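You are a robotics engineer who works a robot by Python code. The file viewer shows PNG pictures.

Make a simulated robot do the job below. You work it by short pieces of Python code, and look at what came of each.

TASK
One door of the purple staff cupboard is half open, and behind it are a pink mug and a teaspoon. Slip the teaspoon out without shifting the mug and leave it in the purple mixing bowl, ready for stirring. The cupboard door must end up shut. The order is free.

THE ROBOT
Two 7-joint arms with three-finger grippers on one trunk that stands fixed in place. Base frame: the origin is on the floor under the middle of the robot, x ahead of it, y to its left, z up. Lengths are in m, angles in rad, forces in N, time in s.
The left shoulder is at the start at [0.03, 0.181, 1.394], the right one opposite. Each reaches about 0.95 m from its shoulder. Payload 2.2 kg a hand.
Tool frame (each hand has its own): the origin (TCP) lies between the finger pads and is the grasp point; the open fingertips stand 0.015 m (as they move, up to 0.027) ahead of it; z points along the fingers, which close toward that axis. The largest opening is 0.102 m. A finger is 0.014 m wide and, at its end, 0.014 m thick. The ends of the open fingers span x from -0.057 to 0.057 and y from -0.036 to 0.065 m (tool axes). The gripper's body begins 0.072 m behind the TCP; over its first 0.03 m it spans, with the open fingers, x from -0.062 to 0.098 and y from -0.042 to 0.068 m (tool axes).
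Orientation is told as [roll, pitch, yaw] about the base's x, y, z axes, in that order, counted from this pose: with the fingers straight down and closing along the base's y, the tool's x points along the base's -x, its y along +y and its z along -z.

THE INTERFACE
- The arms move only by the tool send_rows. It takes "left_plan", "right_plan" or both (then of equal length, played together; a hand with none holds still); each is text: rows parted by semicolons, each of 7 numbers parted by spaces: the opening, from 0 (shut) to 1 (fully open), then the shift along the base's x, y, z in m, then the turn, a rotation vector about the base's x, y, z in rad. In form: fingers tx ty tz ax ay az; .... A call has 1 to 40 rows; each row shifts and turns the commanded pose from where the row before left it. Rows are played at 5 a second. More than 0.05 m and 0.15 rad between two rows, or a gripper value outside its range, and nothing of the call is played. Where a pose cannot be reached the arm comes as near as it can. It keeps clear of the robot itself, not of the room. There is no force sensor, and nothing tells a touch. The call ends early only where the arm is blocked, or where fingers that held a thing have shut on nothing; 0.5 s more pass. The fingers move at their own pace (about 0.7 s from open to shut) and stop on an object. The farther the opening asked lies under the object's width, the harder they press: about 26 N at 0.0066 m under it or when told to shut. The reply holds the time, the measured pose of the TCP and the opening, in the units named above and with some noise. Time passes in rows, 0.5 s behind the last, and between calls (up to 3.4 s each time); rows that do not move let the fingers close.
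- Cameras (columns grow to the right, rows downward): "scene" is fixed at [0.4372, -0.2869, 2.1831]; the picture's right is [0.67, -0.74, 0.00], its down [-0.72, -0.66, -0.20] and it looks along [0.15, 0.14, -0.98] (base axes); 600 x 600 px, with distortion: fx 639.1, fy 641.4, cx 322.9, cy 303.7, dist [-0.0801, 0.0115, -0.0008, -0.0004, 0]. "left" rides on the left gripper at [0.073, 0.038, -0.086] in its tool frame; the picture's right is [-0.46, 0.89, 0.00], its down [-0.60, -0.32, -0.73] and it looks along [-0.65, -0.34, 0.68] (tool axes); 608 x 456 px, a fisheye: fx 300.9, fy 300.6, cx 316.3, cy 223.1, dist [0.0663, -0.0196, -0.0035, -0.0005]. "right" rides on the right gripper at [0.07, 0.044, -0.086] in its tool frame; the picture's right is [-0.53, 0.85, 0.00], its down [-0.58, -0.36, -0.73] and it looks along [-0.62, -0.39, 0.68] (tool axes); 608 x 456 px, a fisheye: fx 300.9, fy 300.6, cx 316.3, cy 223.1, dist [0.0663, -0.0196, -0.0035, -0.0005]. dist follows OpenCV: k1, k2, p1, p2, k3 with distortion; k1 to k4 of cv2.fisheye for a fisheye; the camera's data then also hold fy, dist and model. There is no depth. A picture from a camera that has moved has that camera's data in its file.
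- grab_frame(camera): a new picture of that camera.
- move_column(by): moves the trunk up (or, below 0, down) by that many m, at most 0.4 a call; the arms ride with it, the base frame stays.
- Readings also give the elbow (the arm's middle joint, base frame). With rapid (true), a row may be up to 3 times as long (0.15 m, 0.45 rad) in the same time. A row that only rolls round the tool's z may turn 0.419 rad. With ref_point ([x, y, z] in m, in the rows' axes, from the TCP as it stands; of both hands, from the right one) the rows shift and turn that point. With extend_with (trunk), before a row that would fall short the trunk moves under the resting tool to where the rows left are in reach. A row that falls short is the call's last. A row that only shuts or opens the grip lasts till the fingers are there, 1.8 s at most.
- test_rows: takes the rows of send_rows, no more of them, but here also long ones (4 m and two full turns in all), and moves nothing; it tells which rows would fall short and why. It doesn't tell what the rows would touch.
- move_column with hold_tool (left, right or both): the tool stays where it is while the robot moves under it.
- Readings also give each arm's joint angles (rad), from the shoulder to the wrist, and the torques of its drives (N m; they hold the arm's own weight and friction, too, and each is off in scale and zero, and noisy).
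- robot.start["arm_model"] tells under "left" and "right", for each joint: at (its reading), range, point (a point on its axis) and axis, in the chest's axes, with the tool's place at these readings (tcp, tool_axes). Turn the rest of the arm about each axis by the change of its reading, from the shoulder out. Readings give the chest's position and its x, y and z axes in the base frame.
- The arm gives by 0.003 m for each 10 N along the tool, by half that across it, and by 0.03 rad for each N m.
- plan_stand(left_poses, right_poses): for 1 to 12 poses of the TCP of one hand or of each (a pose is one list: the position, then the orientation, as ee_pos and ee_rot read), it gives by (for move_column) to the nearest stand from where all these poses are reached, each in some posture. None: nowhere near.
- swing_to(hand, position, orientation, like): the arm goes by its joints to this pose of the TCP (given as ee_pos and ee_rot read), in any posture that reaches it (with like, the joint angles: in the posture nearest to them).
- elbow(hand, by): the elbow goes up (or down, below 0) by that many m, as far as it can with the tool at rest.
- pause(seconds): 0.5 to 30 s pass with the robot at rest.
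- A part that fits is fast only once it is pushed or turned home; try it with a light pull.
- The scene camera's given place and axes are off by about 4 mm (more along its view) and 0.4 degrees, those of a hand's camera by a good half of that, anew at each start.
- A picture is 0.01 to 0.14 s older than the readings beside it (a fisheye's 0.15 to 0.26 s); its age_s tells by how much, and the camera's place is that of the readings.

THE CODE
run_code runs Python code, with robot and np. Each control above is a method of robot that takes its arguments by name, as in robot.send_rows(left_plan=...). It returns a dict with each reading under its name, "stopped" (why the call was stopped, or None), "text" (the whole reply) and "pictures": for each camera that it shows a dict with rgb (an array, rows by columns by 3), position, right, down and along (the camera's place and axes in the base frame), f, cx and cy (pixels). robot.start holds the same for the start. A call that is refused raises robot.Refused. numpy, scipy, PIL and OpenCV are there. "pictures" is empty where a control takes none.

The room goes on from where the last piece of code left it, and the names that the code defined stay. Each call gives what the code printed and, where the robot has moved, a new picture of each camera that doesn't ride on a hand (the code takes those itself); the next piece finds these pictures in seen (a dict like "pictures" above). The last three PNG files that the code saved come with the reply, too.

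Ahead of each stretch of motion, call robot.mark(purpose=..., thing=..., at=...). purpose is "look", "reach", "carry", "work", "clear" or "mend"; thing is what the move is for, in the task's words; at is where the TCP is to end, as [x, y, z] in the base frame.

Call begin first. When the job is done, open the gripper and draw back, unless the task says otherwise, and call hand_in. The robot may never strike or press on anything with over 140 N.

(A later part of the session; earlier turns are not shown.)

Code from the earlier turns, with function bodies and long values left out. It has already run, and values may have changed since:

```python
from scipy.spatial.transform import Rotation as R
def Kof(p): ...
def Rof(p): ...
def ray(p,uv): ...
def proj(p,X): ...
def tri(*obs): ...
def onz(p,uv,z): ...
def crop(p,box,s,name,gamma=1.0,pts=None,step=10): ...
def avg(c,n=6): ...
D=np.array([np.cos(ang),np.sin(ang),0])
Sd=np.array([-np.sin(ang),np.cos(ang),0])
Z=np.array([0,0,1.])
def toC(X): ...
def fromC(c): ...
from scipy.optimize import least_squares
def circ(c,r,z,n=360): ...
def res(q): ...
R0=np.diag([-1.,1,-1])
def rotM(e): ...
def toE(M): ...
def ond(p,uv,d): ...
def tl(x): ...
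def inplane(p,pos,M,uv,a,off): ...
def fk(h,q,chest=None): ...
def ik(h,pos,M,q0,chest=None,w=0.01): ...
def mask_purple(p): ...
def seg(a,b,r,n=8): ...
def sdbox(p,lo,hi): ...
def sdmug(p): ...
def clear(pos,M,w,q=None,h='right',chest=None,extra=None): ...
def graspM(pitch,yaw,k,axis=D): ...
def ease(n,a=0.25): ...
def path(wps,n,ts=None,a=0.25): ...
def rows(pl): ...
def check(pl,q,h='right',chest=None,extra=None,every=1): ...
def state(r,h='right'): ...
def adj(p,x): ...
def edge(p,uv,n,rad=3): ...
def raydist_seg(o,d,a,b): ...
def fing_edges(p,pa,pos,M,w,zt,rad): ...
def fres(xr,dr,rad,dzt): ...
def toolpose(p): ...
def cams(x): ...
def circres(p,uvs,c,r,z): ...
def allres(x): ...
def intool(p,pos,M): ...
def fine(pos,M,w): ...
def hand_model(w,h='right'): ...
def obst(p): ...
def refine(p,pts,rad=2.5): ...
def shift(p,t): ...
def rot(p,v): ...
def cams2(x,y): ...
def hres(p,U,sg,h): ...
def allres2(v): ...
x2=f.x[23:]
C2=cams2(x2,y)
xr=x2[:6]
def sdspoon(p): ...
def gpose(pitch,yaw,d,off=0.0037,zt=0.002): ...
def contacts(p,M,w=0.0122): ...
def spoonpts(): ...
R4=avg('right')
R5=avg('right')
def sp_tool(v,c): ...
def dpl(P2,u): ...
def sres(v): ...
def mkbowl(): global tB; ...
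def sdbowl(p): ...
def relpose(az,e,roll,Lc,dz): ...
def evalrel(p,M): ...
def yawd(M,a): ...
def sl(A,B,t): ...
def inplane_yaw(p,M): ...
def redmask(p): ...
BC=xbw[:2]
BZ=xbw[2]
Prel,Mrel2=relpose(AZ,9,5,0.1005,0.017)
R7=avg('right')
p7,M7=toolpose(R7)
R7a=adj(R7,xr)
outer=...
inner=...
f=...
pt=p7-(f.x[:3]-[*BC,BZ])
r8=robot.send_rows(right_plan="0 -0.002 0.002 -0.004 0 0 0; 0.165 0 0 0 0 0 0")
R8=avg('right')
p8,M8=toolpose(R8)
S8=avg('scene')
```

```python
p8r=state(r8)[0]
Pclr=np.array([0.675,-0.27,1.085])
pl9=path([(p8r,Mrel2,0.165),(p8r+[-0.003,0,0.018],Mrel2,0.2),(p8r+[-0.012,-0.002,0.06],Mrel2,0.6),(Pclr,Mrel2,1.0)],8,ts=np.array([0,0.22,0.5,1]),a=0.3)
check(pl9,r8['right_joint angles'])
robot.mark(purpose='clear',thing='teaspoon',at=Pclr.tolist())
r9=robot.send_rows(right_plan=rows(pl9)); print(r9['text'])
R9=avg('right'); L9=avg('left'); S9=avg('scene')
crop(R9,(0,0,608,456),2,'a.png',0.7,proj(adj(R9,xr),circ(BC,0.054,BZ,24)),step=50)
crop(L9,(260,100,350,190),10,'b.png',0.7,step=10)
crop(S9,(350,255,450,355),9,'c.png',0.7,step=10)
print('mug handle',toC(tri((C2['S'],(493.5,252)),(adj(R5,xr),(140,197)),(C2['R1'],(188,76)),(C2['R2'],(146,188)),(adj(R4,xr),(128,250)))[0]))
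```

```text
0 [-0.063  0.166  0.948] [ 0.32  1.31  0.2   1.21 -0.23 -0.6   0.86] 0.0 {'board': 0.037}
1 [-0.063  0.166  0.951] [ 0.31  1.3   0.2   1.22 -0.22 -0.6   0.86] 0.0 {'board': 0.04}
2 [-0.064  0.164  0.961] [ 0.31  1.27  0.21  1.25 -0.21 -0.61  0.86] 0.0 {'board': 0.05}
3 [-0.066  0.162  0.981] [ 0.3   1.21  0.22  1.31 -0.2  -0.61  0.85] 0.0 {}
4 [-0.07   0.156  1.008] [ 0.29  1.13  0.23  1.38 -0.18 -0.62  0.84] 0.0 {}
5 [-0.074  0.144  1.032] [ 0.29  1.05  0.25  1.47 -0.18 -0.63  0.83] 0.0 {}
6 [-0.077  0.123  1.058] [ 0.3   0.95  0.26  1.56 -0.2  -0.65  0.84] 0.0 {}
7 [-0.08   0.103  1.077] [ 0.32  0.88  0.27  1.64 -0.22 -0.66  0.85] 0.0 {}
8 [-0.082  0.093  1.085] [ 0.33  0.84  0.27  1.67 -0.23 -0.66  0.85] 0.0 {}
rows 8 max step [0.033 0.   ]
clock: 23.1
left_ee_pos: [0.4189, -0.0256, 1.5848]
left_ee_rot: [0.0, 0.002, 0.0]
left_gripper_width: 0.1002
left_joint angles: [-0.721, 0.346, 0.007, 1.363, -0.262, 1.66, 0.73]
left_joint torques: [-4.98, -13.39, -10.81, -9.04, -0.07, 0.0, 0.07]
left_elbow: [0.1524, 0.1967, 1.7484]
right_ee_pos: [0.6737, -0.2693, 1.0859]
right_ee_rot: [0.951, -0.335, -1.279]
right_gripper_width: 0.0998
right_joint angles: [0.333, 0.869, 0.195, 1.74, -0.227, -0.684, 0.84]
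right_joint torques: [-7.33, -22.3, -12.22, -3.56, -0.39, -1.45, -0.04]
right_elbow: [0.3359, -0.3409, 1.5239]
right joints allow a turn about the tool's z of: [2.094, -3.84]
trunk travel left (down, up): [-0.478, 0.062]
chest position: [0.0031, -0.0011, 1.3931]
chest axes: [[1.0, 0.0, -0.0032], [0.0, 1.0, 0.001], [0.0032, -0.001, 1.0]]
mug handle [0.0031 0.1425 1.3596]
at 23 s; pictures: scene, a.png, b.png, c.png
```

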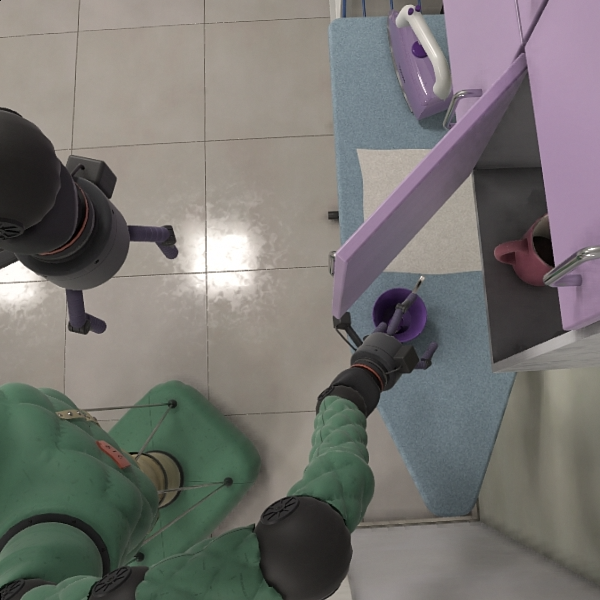

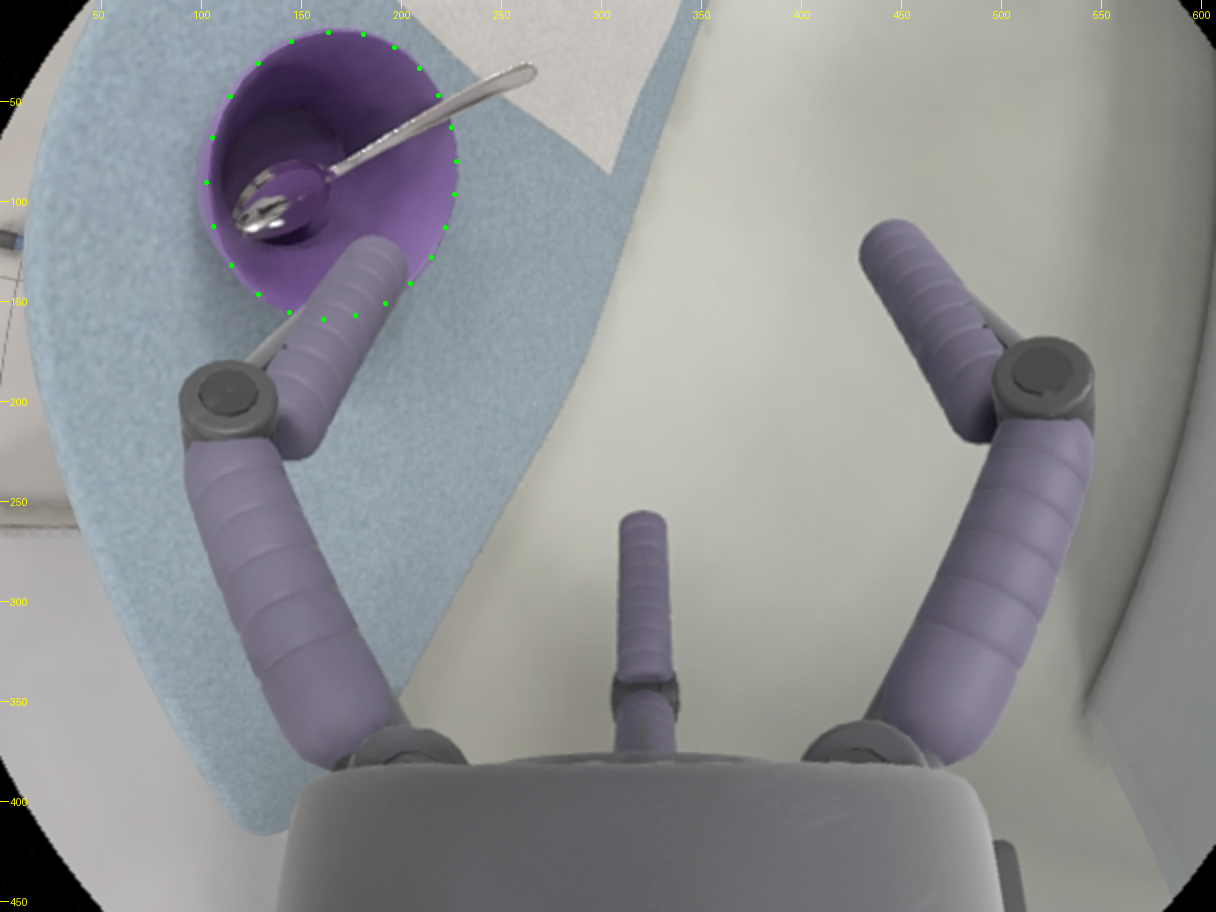

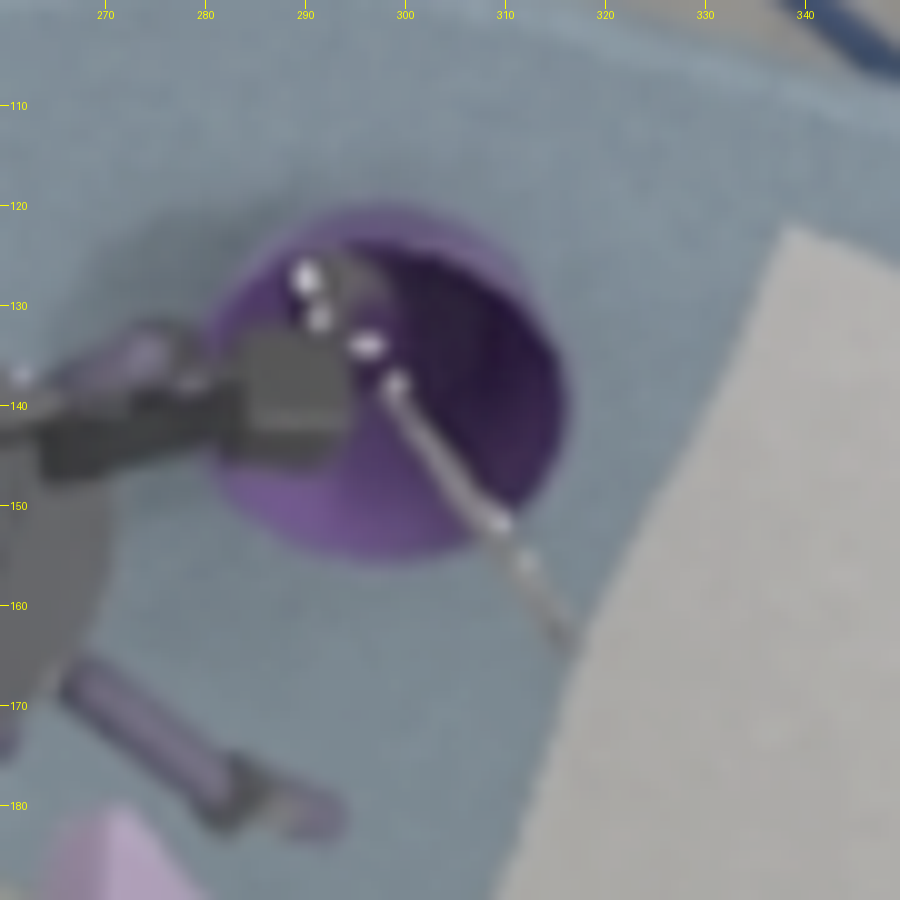

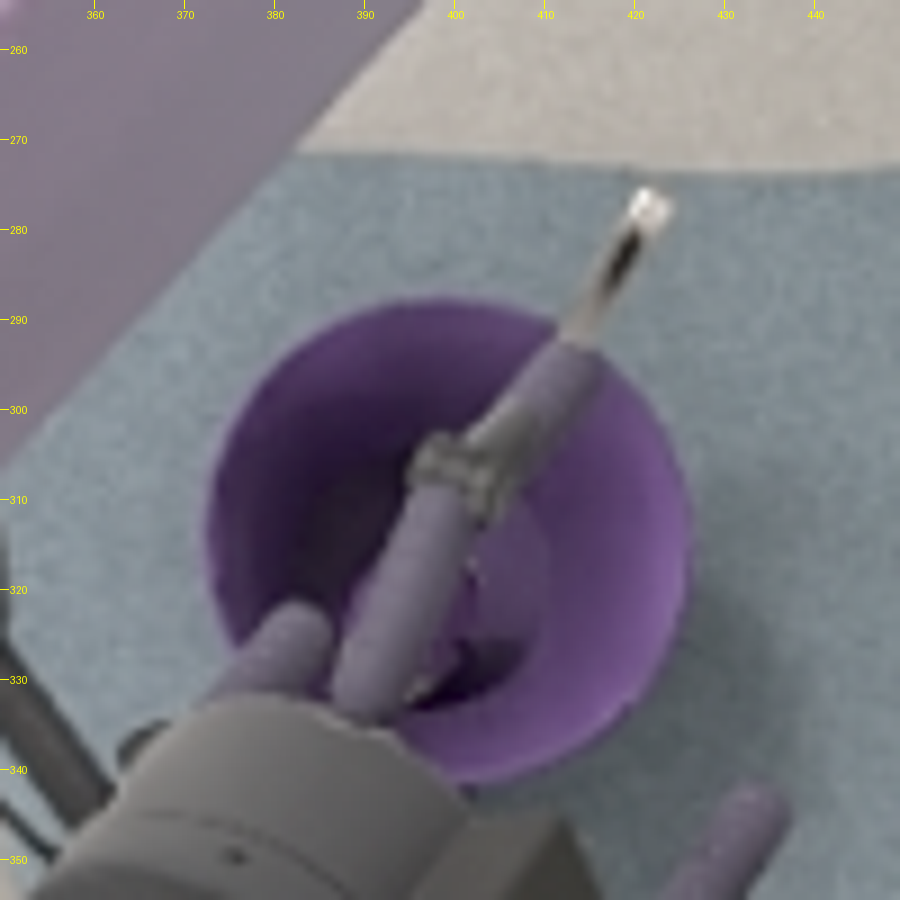

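```python
L9a=adj(L9,x2[15:21]); R9a=adj(R9,xr)
print('tip',tri((R9a,(117.5,114)),(L9a,(289.5,124.5))),'neck',tri((R9a,(165,86)),(L9a,(298.5,137.5))),'end',tri((R9a,(268,34.5)),(L9a,(316.7,165)),(C2['S'],(422.5,275.3))))
HG=fromC([-0.015,0.283,0]); print(HG)
def doorframe(th):
    Rz=R.from_rotvec([0,0,-np.radians(th)]).as_matrix(); return Rz@(-Sd),Rz@D   # along door from hinge, into door
print(doorframe(45),HG+doorframe(45)[0]*0.287)
def tiltM(az,pitch,roll=0):
    z=np.array([np.cos(np.radians(az))*np.cos(np.radians(pitch)),np.sin(np.radians(az))*np.cos(np.radians(pitch)),-np.sin(np.radians(pitch))])
    ax=np.cross(-Z,z); return R.from_rotvec(z*np.radians(roll)).as_matrix()@R.from_rotvec(ax/np.linalg.norm(ax)*np.arccos(-z[2])).as_matrix()@R0
FL,BL=hand_model(0.004,'left')
def pushpose(th,gap=0,rho=0.215,z=1.52):
    t,n=doorframe(th); M=tiltM(-45-th*0.3,30,0)
    c=HG+t*rho+Z*z; p=c-M[:,2]*0.026
    pen=((FL[:,:3]@M.T+p-HG)@n+FL[:,3]).max(); return p-n*(pen+gap),M
def doorclear(p,M,th,g=0):
    F,B=hand_model(max(0.004,g*0.102),'left'); t,n=doorframe(th); o=[]
    for A in (F,B):
        X=A[:,:3]@M.T+p-HG; c=np.stack([X@t,X@n,X[:,2]],1)
        o+=[(sdbox(c,[0,0,1.305],[0.289,0.014,1.614])-A[:,3]).min(),(sdbox(c,[0.246,-0.042,1.35],[0.262,0,1.462])-A[:,3]).min()]
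    return np.round(o,3)
pL9,ML9=state(r9,'left')
pa,Ma_=pushpose(45,0.02)
plA=path([(pL9,ML9,0.98),(pa+[-0.05,0.055,0.015],sl(ML9,Ma_,0.8),0.0),(pa,Ma_,0)],11)
plA=[(p,M,(g if i==0 else max(0,0.98-i*0.2))) for i,(p,M,g) in enumerate(plA)]
ths=50*(1-ease(16,0.3))
plB=[(pa,Ma_,0)]+[(*pushpose(th),0) for th in ths]
q=np.array(r9['left_joint angles']); JR,_=fk('right',r9['right_joint angles'])
for (p,M,g),th in zip(plA+plB[1:],[45]*len(plA)+list(np.minimum(ths,45))):
    q,e1,e2=ik('left',p,M,q); c=clear(p,M,max(0.004,g*0.102),q,'left'); J,_=fk('left',q)
    print(round(th),p.round(3),q.round(2),round(e1,3),doorclear(p,M,th,g),c['ceil'],c['uph'],np.linalg.norm(J[3:,None]-JR[None,3:6],axis=2).min().round(2))
print(robot.test_rows(left_plan=rows(plA+plB[1:]))['text'])
```

```text
tip (array([ 0.6818, -0.2514,  0.8886]), [0.0004, 0.0004]) neck (array([ 0.7275, -0.2475,  0.8981]), [0.0, 0.0]) end (array([ 0.7988, -0.2264,  0.9616]), [0.0017, 0.0019, 0.001])
[ 0.8566 -0.1838  0.    ]
(array([-1.    ,  0.0026,  0.    ]), array([-0.0026, -1.    ,  0.    ])) [ 0.5696 -0.183   0.    ]
45 [ 0.419 -0.026  1.585] [-0.72  0.36  0.01  1.35 -0.26  1.66  0.73] 0.0 [0.148 0.184 0.181 0.261] 0.348 0.318 0.33
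45 [ 0.425 -0.026  1.584] [-0.7   0.35  0.01  1.36 -0.25  1.62  0.71] 0.0 [0.155 0.184 0.18  0.259] 0.354 0.325 0.33
45 [ 0.439 -0.027  1.581] [-0.68  0.33  0.02  1.38 -0.23  1.53  0.69] 0.0 [0.157 0.179 0.177 0.255] 0.355 0.328 0.34
45 [ 0.461 -0.031  1.577] [-0.63  0.3   0.03  1.41 -0.19  1.4   0.65] 0.0 [0.151 0.168 0.171 0.248] 0.35 0.326 0.34
45 [ 0.483 -0.037  1.572] [-0.59  0.28  0.04  1.43 -0.14  1.25  0.6 ] 0.0 [0.141 0.155 0.163 0.238] 0.339 0.323 0.34
45 [ 0.506 -0.046  1.567] [-0.55  0.27  0.06  1.46 -0.08  1.11  0.53] 0.0 [0.129 0.139 0.154 0.226] 0.324 0.313 0.33
45 [ 0.53  -0.056  1.561] [-0.51  0.27  0.08  1.47  0.    0.97  0.46] 0.0 [0.11  0.118 0.144 0.213] 0.299 0.295 0.33
45 [ 0.554 -0.068  1.555] [-0.48  0.28  0.11  1.48  0.11  0.83  0.35] 0.0 [0.094 0.099 0.133 0.198] 0.274 0.276 0.33
45 [ 0.578 -0.082  1.548] [-0.44  0.31  0.14  1.48  0.25  0.7   0.22] 0.0 [0.078 0.08  0.121 0.173] 0.249 0.259 0.33
45 [ 0.604 -0.105  1.541] [-0.43  0.35  0.17  1.44  0.42  0.59  0.06] 0.0 [0.053 0.061 0.101 0.141] 0.217 0.236 0.32
45 [ 0.622 -0.128  1.536] [-0.43  0.4   0.2   1.4   0.56  0.53 -0.07] 0.0 [0.03  0.054 0.082 0.112] 0.192 0.217 0.32
45 [ 0.63  -0.138  1.533] [-0.43  0.42  0.22  1.38  0.64  0.5  -0.13] 0.0 [0.02  0.055 0.074 0.097] 0.181 0.209 0.31
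45 [ 0.631 -0.142  1.533] [-0.43  0.43  0.21  1.36  0.65  0.52 -0.13] 0.0 [0.016 0.056 0.071 0.094] 0.178 0.206 0.31
45 [ 0.631 -0.149  1.533] [-0.44  0.44  0.21  1.36  0.63  0.5  -0.11] 0.0 [0.009 0.056 0.064 0.09 ] 0.174 0.2 0.31
45 [ 0.63  -0.159  1.533] [-0.46  0.45  0.21  1.36  0.61  0.48 -0.09] 0.0 [-0.     0.056  0.054  0.084] 0.168 0.192 0.3
41 [ 0.629 -0.173  1.533] [-0.49  0.47  0.2   1.35  0.57  0.45 -0.04] 0.0 [-0.     0.056  0.056  0.084] 0.159 0.182 0.29
37 [ 0.63  -0.189  1.533] [-0.52  0.49  0.2   1.34  0.51  0.41  0.02] 0.0 [-0.     0.056  0.058  0.083] 0.149 0.17 0.29
33 [ 0.632 -0.205  1.533] [-0.55  0.52  0.18  1.32  0.45  0.39  0.09] 0.0 [-0.     0.057  0.06   0.084] 0.139 0.16 0.28
29 [ 0.635 -0.22   1.533] [-0.57  0.56  0.17  1.29  0.37  0.37  0.17] 0.0 [0.    0.057 0.062 0.084] 0.128 0.15 0.27
25 [ 0.639 -0.235  1.533] [-0.6   0.6   0.16  1.26  0.28  0.35  0.25] 0.0 [-0.     0.057  0.065  0.085] 0.118 0.138 0.27
21 [ 0.644 -0.25   1.533] [-0.62  0.64  0.14  1.23  0.19  0.35  0.34] 0.0 [-0.     0.057  0.067  0.087] 0.108 0.127 0.27
17 [ 0.65  -0.264  1.533] [-0.63  0.69  0.13  1.18  0.1   0.35  0.43] 0.0 [-0.     0.057  0.068  0.089] 0.099 0.114 0.27
13 [ 0.657 -0.277  1.533] [-0.65  0.74  0.11  1.13  0.02  0.36  0.51] 0.0 [0.    0.057 0.07  0.091] 0.091 0.1 0.28
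9 [ 0.665 -0.29   1.533] [-0.67  0.79  0.1   1.07 -0.06  0.38  0.58] 0.0 [0.    0.057 0.071 0.094] 0.082 0.087 0.28
5 [ 0.672 -0.301  1.533] [-0.68  0.84  0.08  1.01 -0.12  0.4   0.63] 0.0 [0.    0.057 0.072 0.096] 0.073 0.077 0.28
3 [ 0.678 -0.308  1.533] [-0.68  0.88  0.07  0.96 -0.15  0.42  0.66] 0.0 [0.    0.057 0.072 0.097] 0.066 0.07 0.28
1 [ 0.682 -0.313  1.533] [-0.69  0.91  0.06  0.93 -0.17  0.43  0.68] 0.0 [-0.     0.057  0.072  0.098] 0.062 0.065 0.28
0 [ 0.685 -0.316  1.533] [-0.69  0.92  0.05  0.91 -0.18  0.44  0.69] 0.0 [0.    0.057 0.072 0.098] 0.06 0.063 0.28
rows 27 max step [0.035 0.122]
every row is in reach
at 23 s; pictures: scene
```

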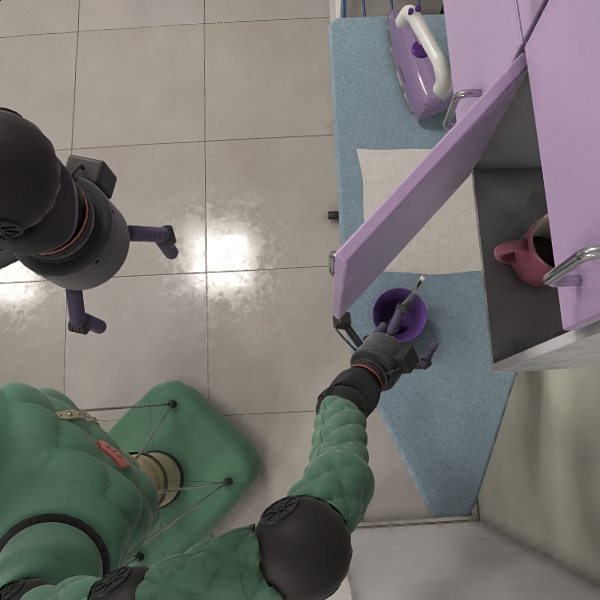

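```python
robot.mark(purpose='reach',thing='cupboard door',at=pa.round(4).tolist())
rA=robot.send_rows(left_plan=rows(plA)); print(rA['stopped'],rA['left_ee_pos'],pa,rA['left_gripper_width'])
if rA['stopped'] is None and np.linalg.norm(np.array(rA['left_ee_pos'])-pa)<0.006:
    robot.mark(purpose='work',thing='cupboard door',at=plB[-1][0].round(4).tolist())
    rB=robot.send_rows(left_plan=rows(plB)); print(rB['text'],plB[-1][0])
LB=avg('left'); SB=avg('scene')
crop(LB,(0,0,608,456),2,'a.png',0.8,step=50)
crop(SB,(420,20,600,390),4,'c.png',0.9,step=10)
```

```text
rows 11 max step [0.035 0.122]
None [0.6275, -0.1364, 1.5328] [ 0.6299 -0.1377  1.533 ] 0.0
rows 16 max step [0.016 0.021]
clock: 29.6
left_ee_pos: [0.6825, -0.3136, 1.5339]
left_ee_rot: [-0.885, -0.655, 0.324]
left_gripper_width: 0.0
left_joint angles: [-0.693, 0.89, 0.065, 0.942, -0.197, 0.431, 0.705]
left_joint torques: [-7.69, -23.87, -16.98, -11.9, -0.01, -2.17, -0.01]
left_elbow: [0.2751, 0.0556, 1.6471]
right_ee_pos: [0.6735, -0.2688, 1.085]
right_ee_rot: [0.955, -0.337, -1.279]
right_gripper_width: 0.0998
right_joint angles: [0.332, 0.867, 0.197, 1.742, -0.225, -0.686, 0.838]
right_joint torques: [-7.18, -21.49, -12.64, -4.18, -0.39, -1.34, -0.04]
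right_elbow: [0.3359, -0.3409, 1.5239]
left joints allow a turn about the tool's z of: [3.665, -2.269]
trunk travel left (down, up): [-0.478, 0.062]
chest position: [0.0037, -0.0021, 1.393]
chest axes: [[1.0, 0.0001, -0.0028], [-0.0001, 1.0, 0.001], [0.0028, -0.001, 1.0]] [ 0.6846 -0.3159  1.533 ]
at 30 s; pictures: scene, a.png, c.png
```

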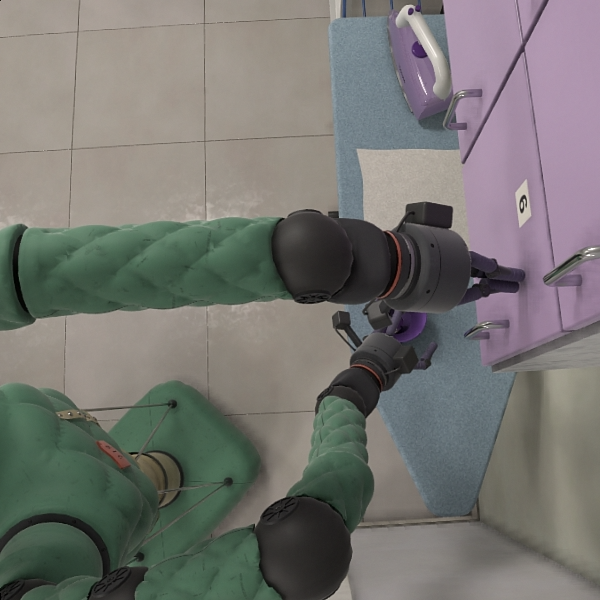

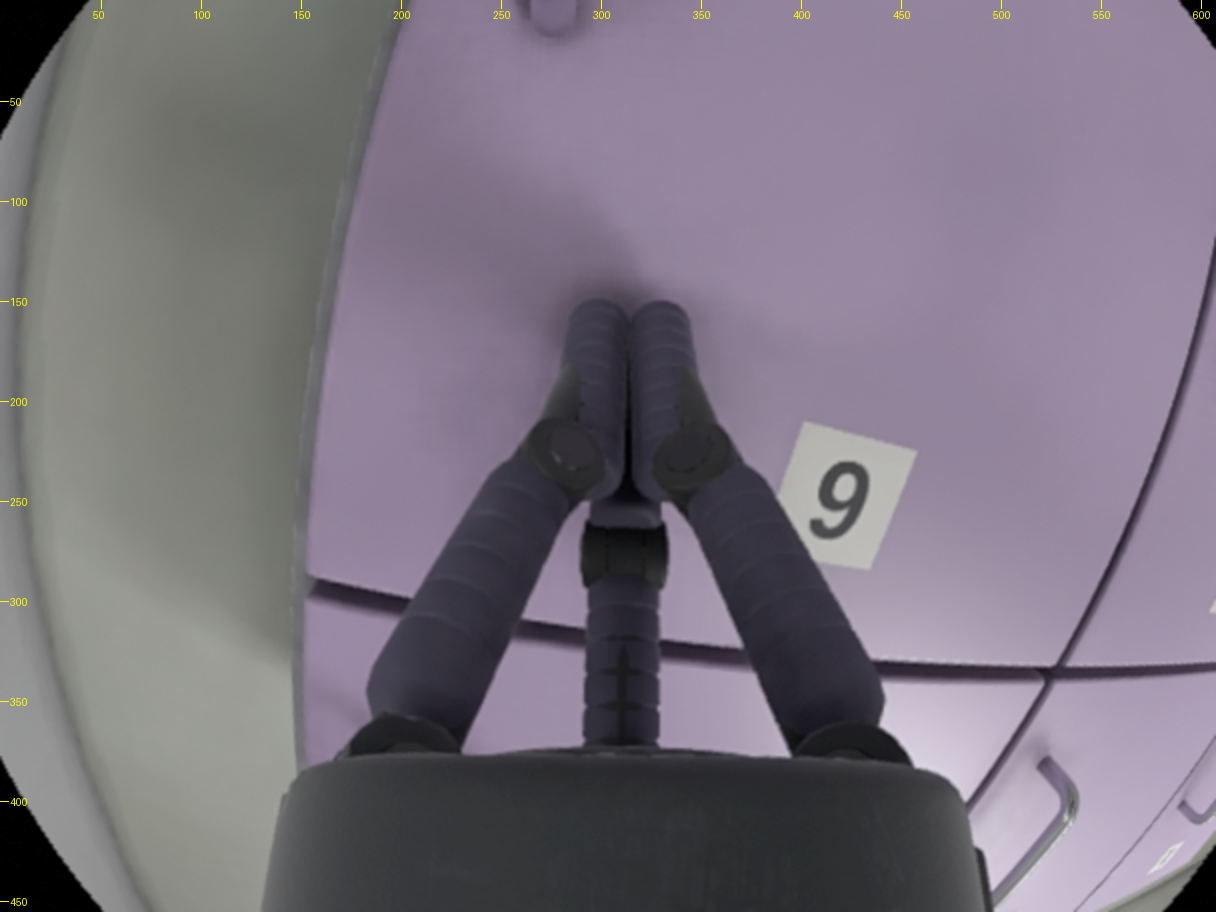

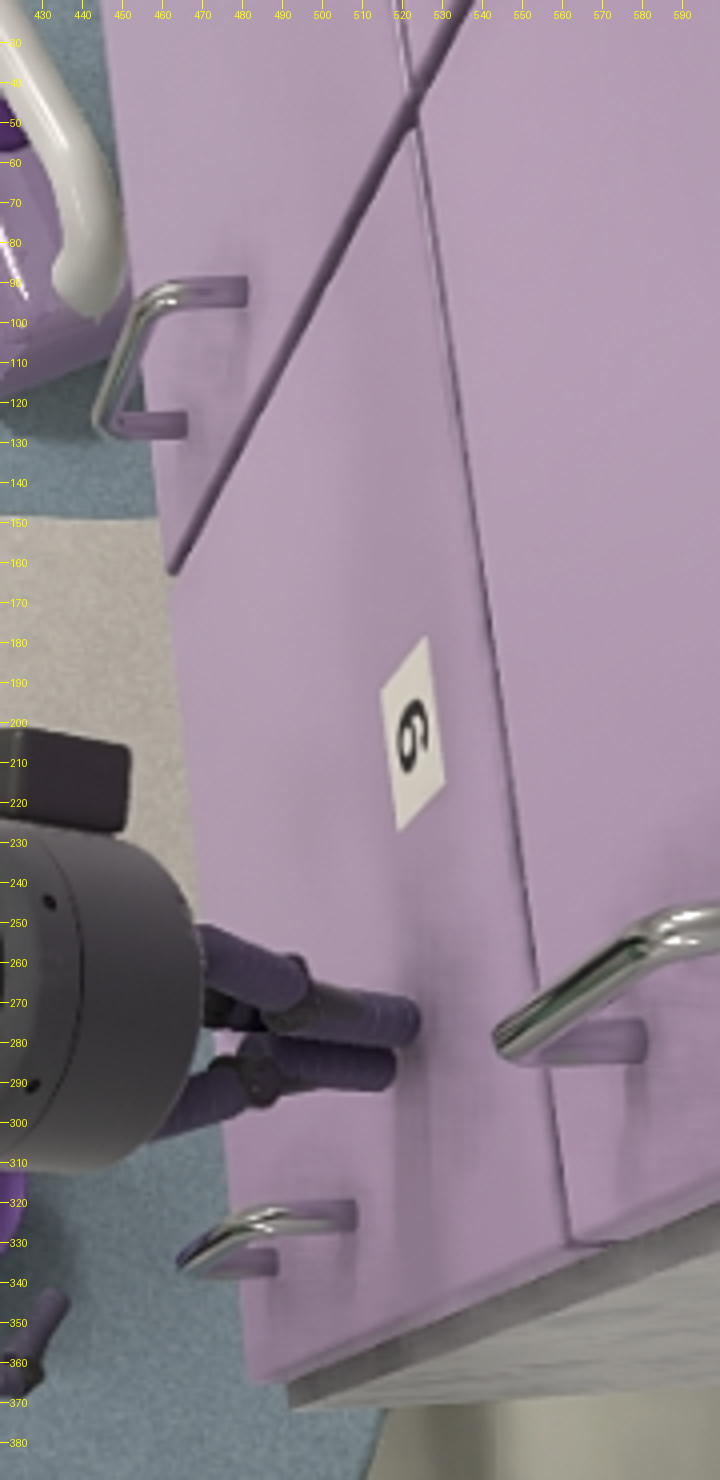

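```python
pe,Me=plB[-1][0],plB[-1][1]
pf=pe-D*0.14+Z*0.02
plC=path([(pe,Me,0),(pf,Me,1)],6,a=0.35)
plC=[(p,M,[0,0,0.2,0.6,1,1,1][i]) for i,(p,M,g) in enumerate(plC)]
robot.mark(purpose='clear',thing='cupboard door',at=pf.round(4).tolist())
rC=robot.send_rows(left_plan=rows(plC)); print(rC['text'])
LC=avg('left'); SC=avg('scene'); RC=avg('right')
crop(LC,(0,0,608,456),2,'a.png',0.8,step=50)
crop(RC,(60,0,320,200),4,'b.png',0.8,step=20)
crop(SC,(420,20,600,390),4,'c.png',0.9,step=10)
ed=refine(SC,[(446,30),(448.5,50),(458,140),(459.5,155),(463,180),(465,200),(467,220),(469.5,240),(471.5,260),(473.5,280),(475.5,300),(477,315),(480.5,350)],3)
print(np.array([toC(onz(C2['S'],u,1.311)) for u in ed])[:,:2].round(4))
```

```text
rows 6 max step [0.032 0.   ]
clock: 32.3
left_ee_pos: [0.5846, -0.2158, 1.5554]
left_ee_rot: [-0.891, -0.659, 0.331]
left_gripper_width: 0.0997
left_joint angles: [-0.686, 0.375, 0.23, 1.468, -0.314, 0.251, 0.826]
left_joint torques: [-5.83, -17.33, -13.96, -10.48, -0.13, -1.51, 0.05]
left_elbow: [0.1882, 0.164, 1.7295]
right_ee_pos: [0.6738, -0.2686, 1.0859]
right_ee_rot: [0.954, -0.334, -1.282]
right_gripper_width: 0.0998
right_joint angles: [0.332, 0.869, 0.197, 1.74, -0.227, -0.686, 0.838]
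right_joint torques: [-7.68, -21.49, -12.54, -4.0, -0.34, -1.36, -0.06]
right_elbow: [0.3359, -0.3409, 1.5239]
left joints allow a turn about the tool's z of: [3.84, -2.269]
trunk travel left (down, up): [-0.478, 0.062]
chest position: [0.0052, -0.0027, 1.3925]
chest axes: [[1.0, 0.0, -0.0033], [0.0, 1.0, 0.0012], [0.0033, -0.0012, 1.0]]
[[-0.0157  0.5157]
 [-0.0159  0.4803]
 [-0.0157  0.3294]
 [-0.0155  0.3055]
 [-0.0159  0.266 ]
 [-0.0155  0.2351]
 [-0.016   0.2047]
 [-0.0163  0.1746]
 [-0.0164  0.1451]
 [-0.0156  0.116 ]
 [-0.0161  0.0872]
 [-0.0161  0.0659]
 [-0.0159  0.0169]]
at 32 s; pictures: scene, a.png, b.png, c.png
```

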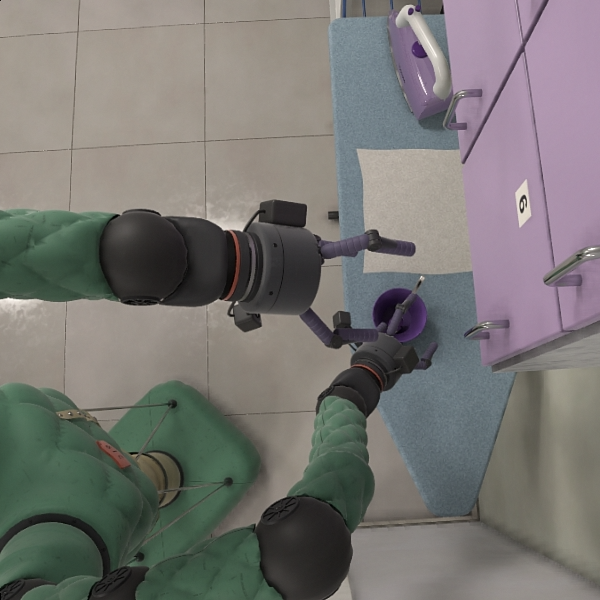

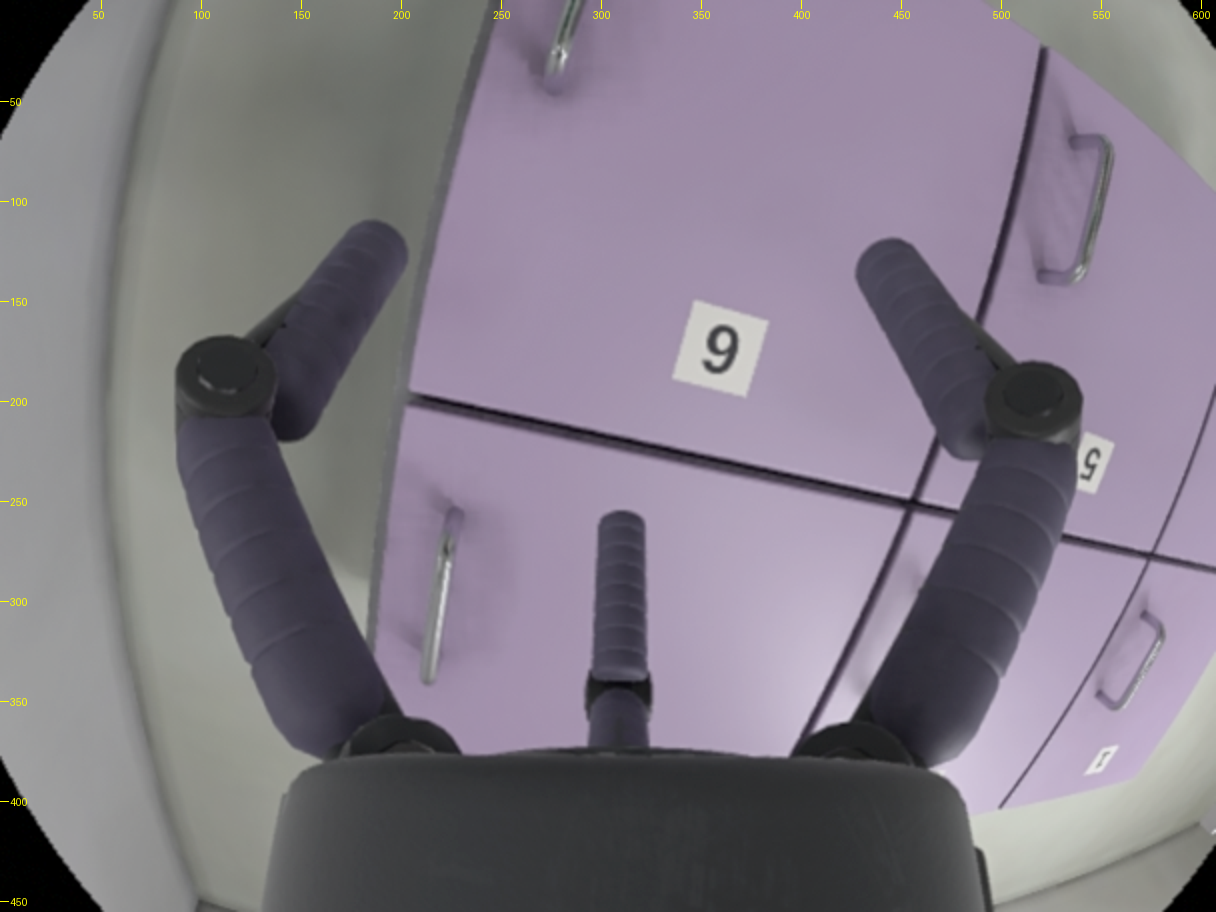

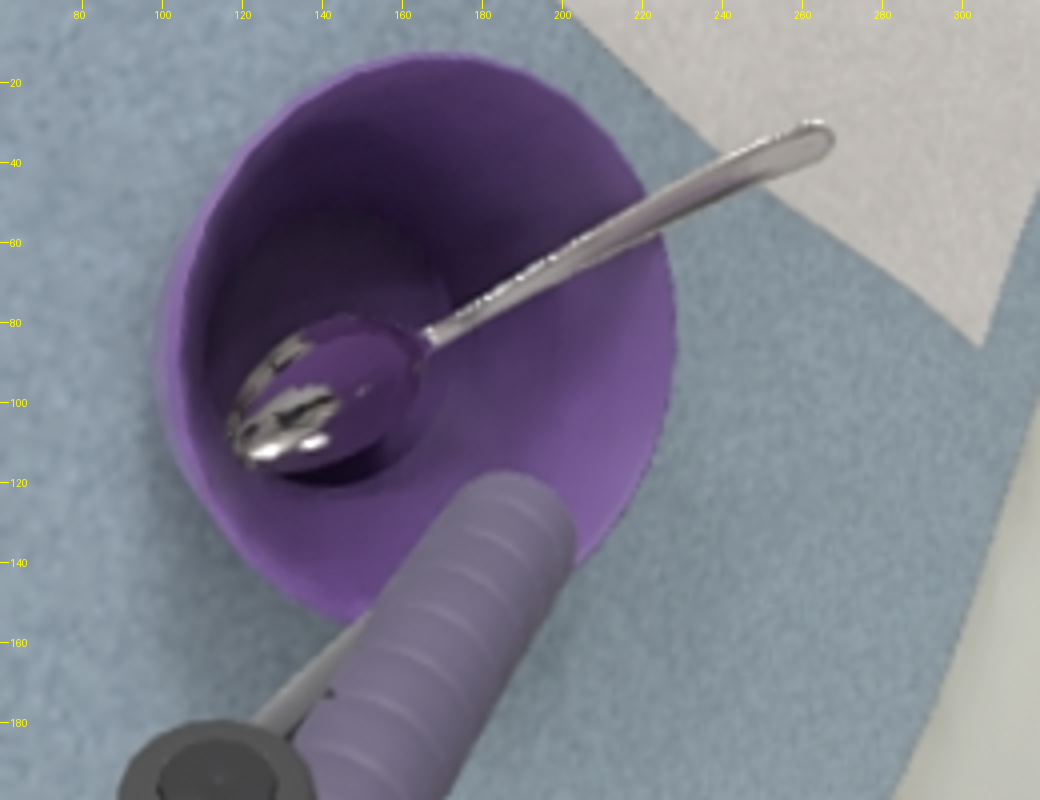

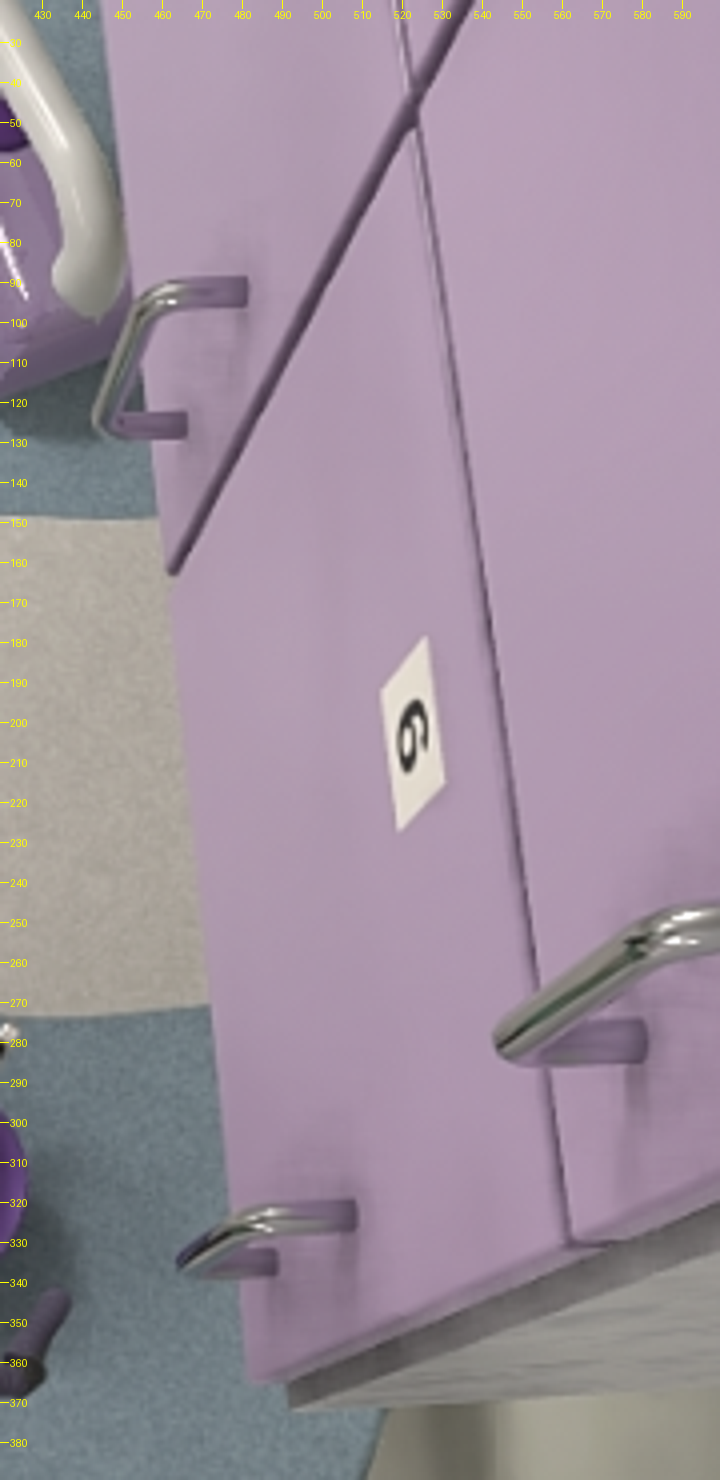

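Request:
hand_in()

```text
Handed in.
```

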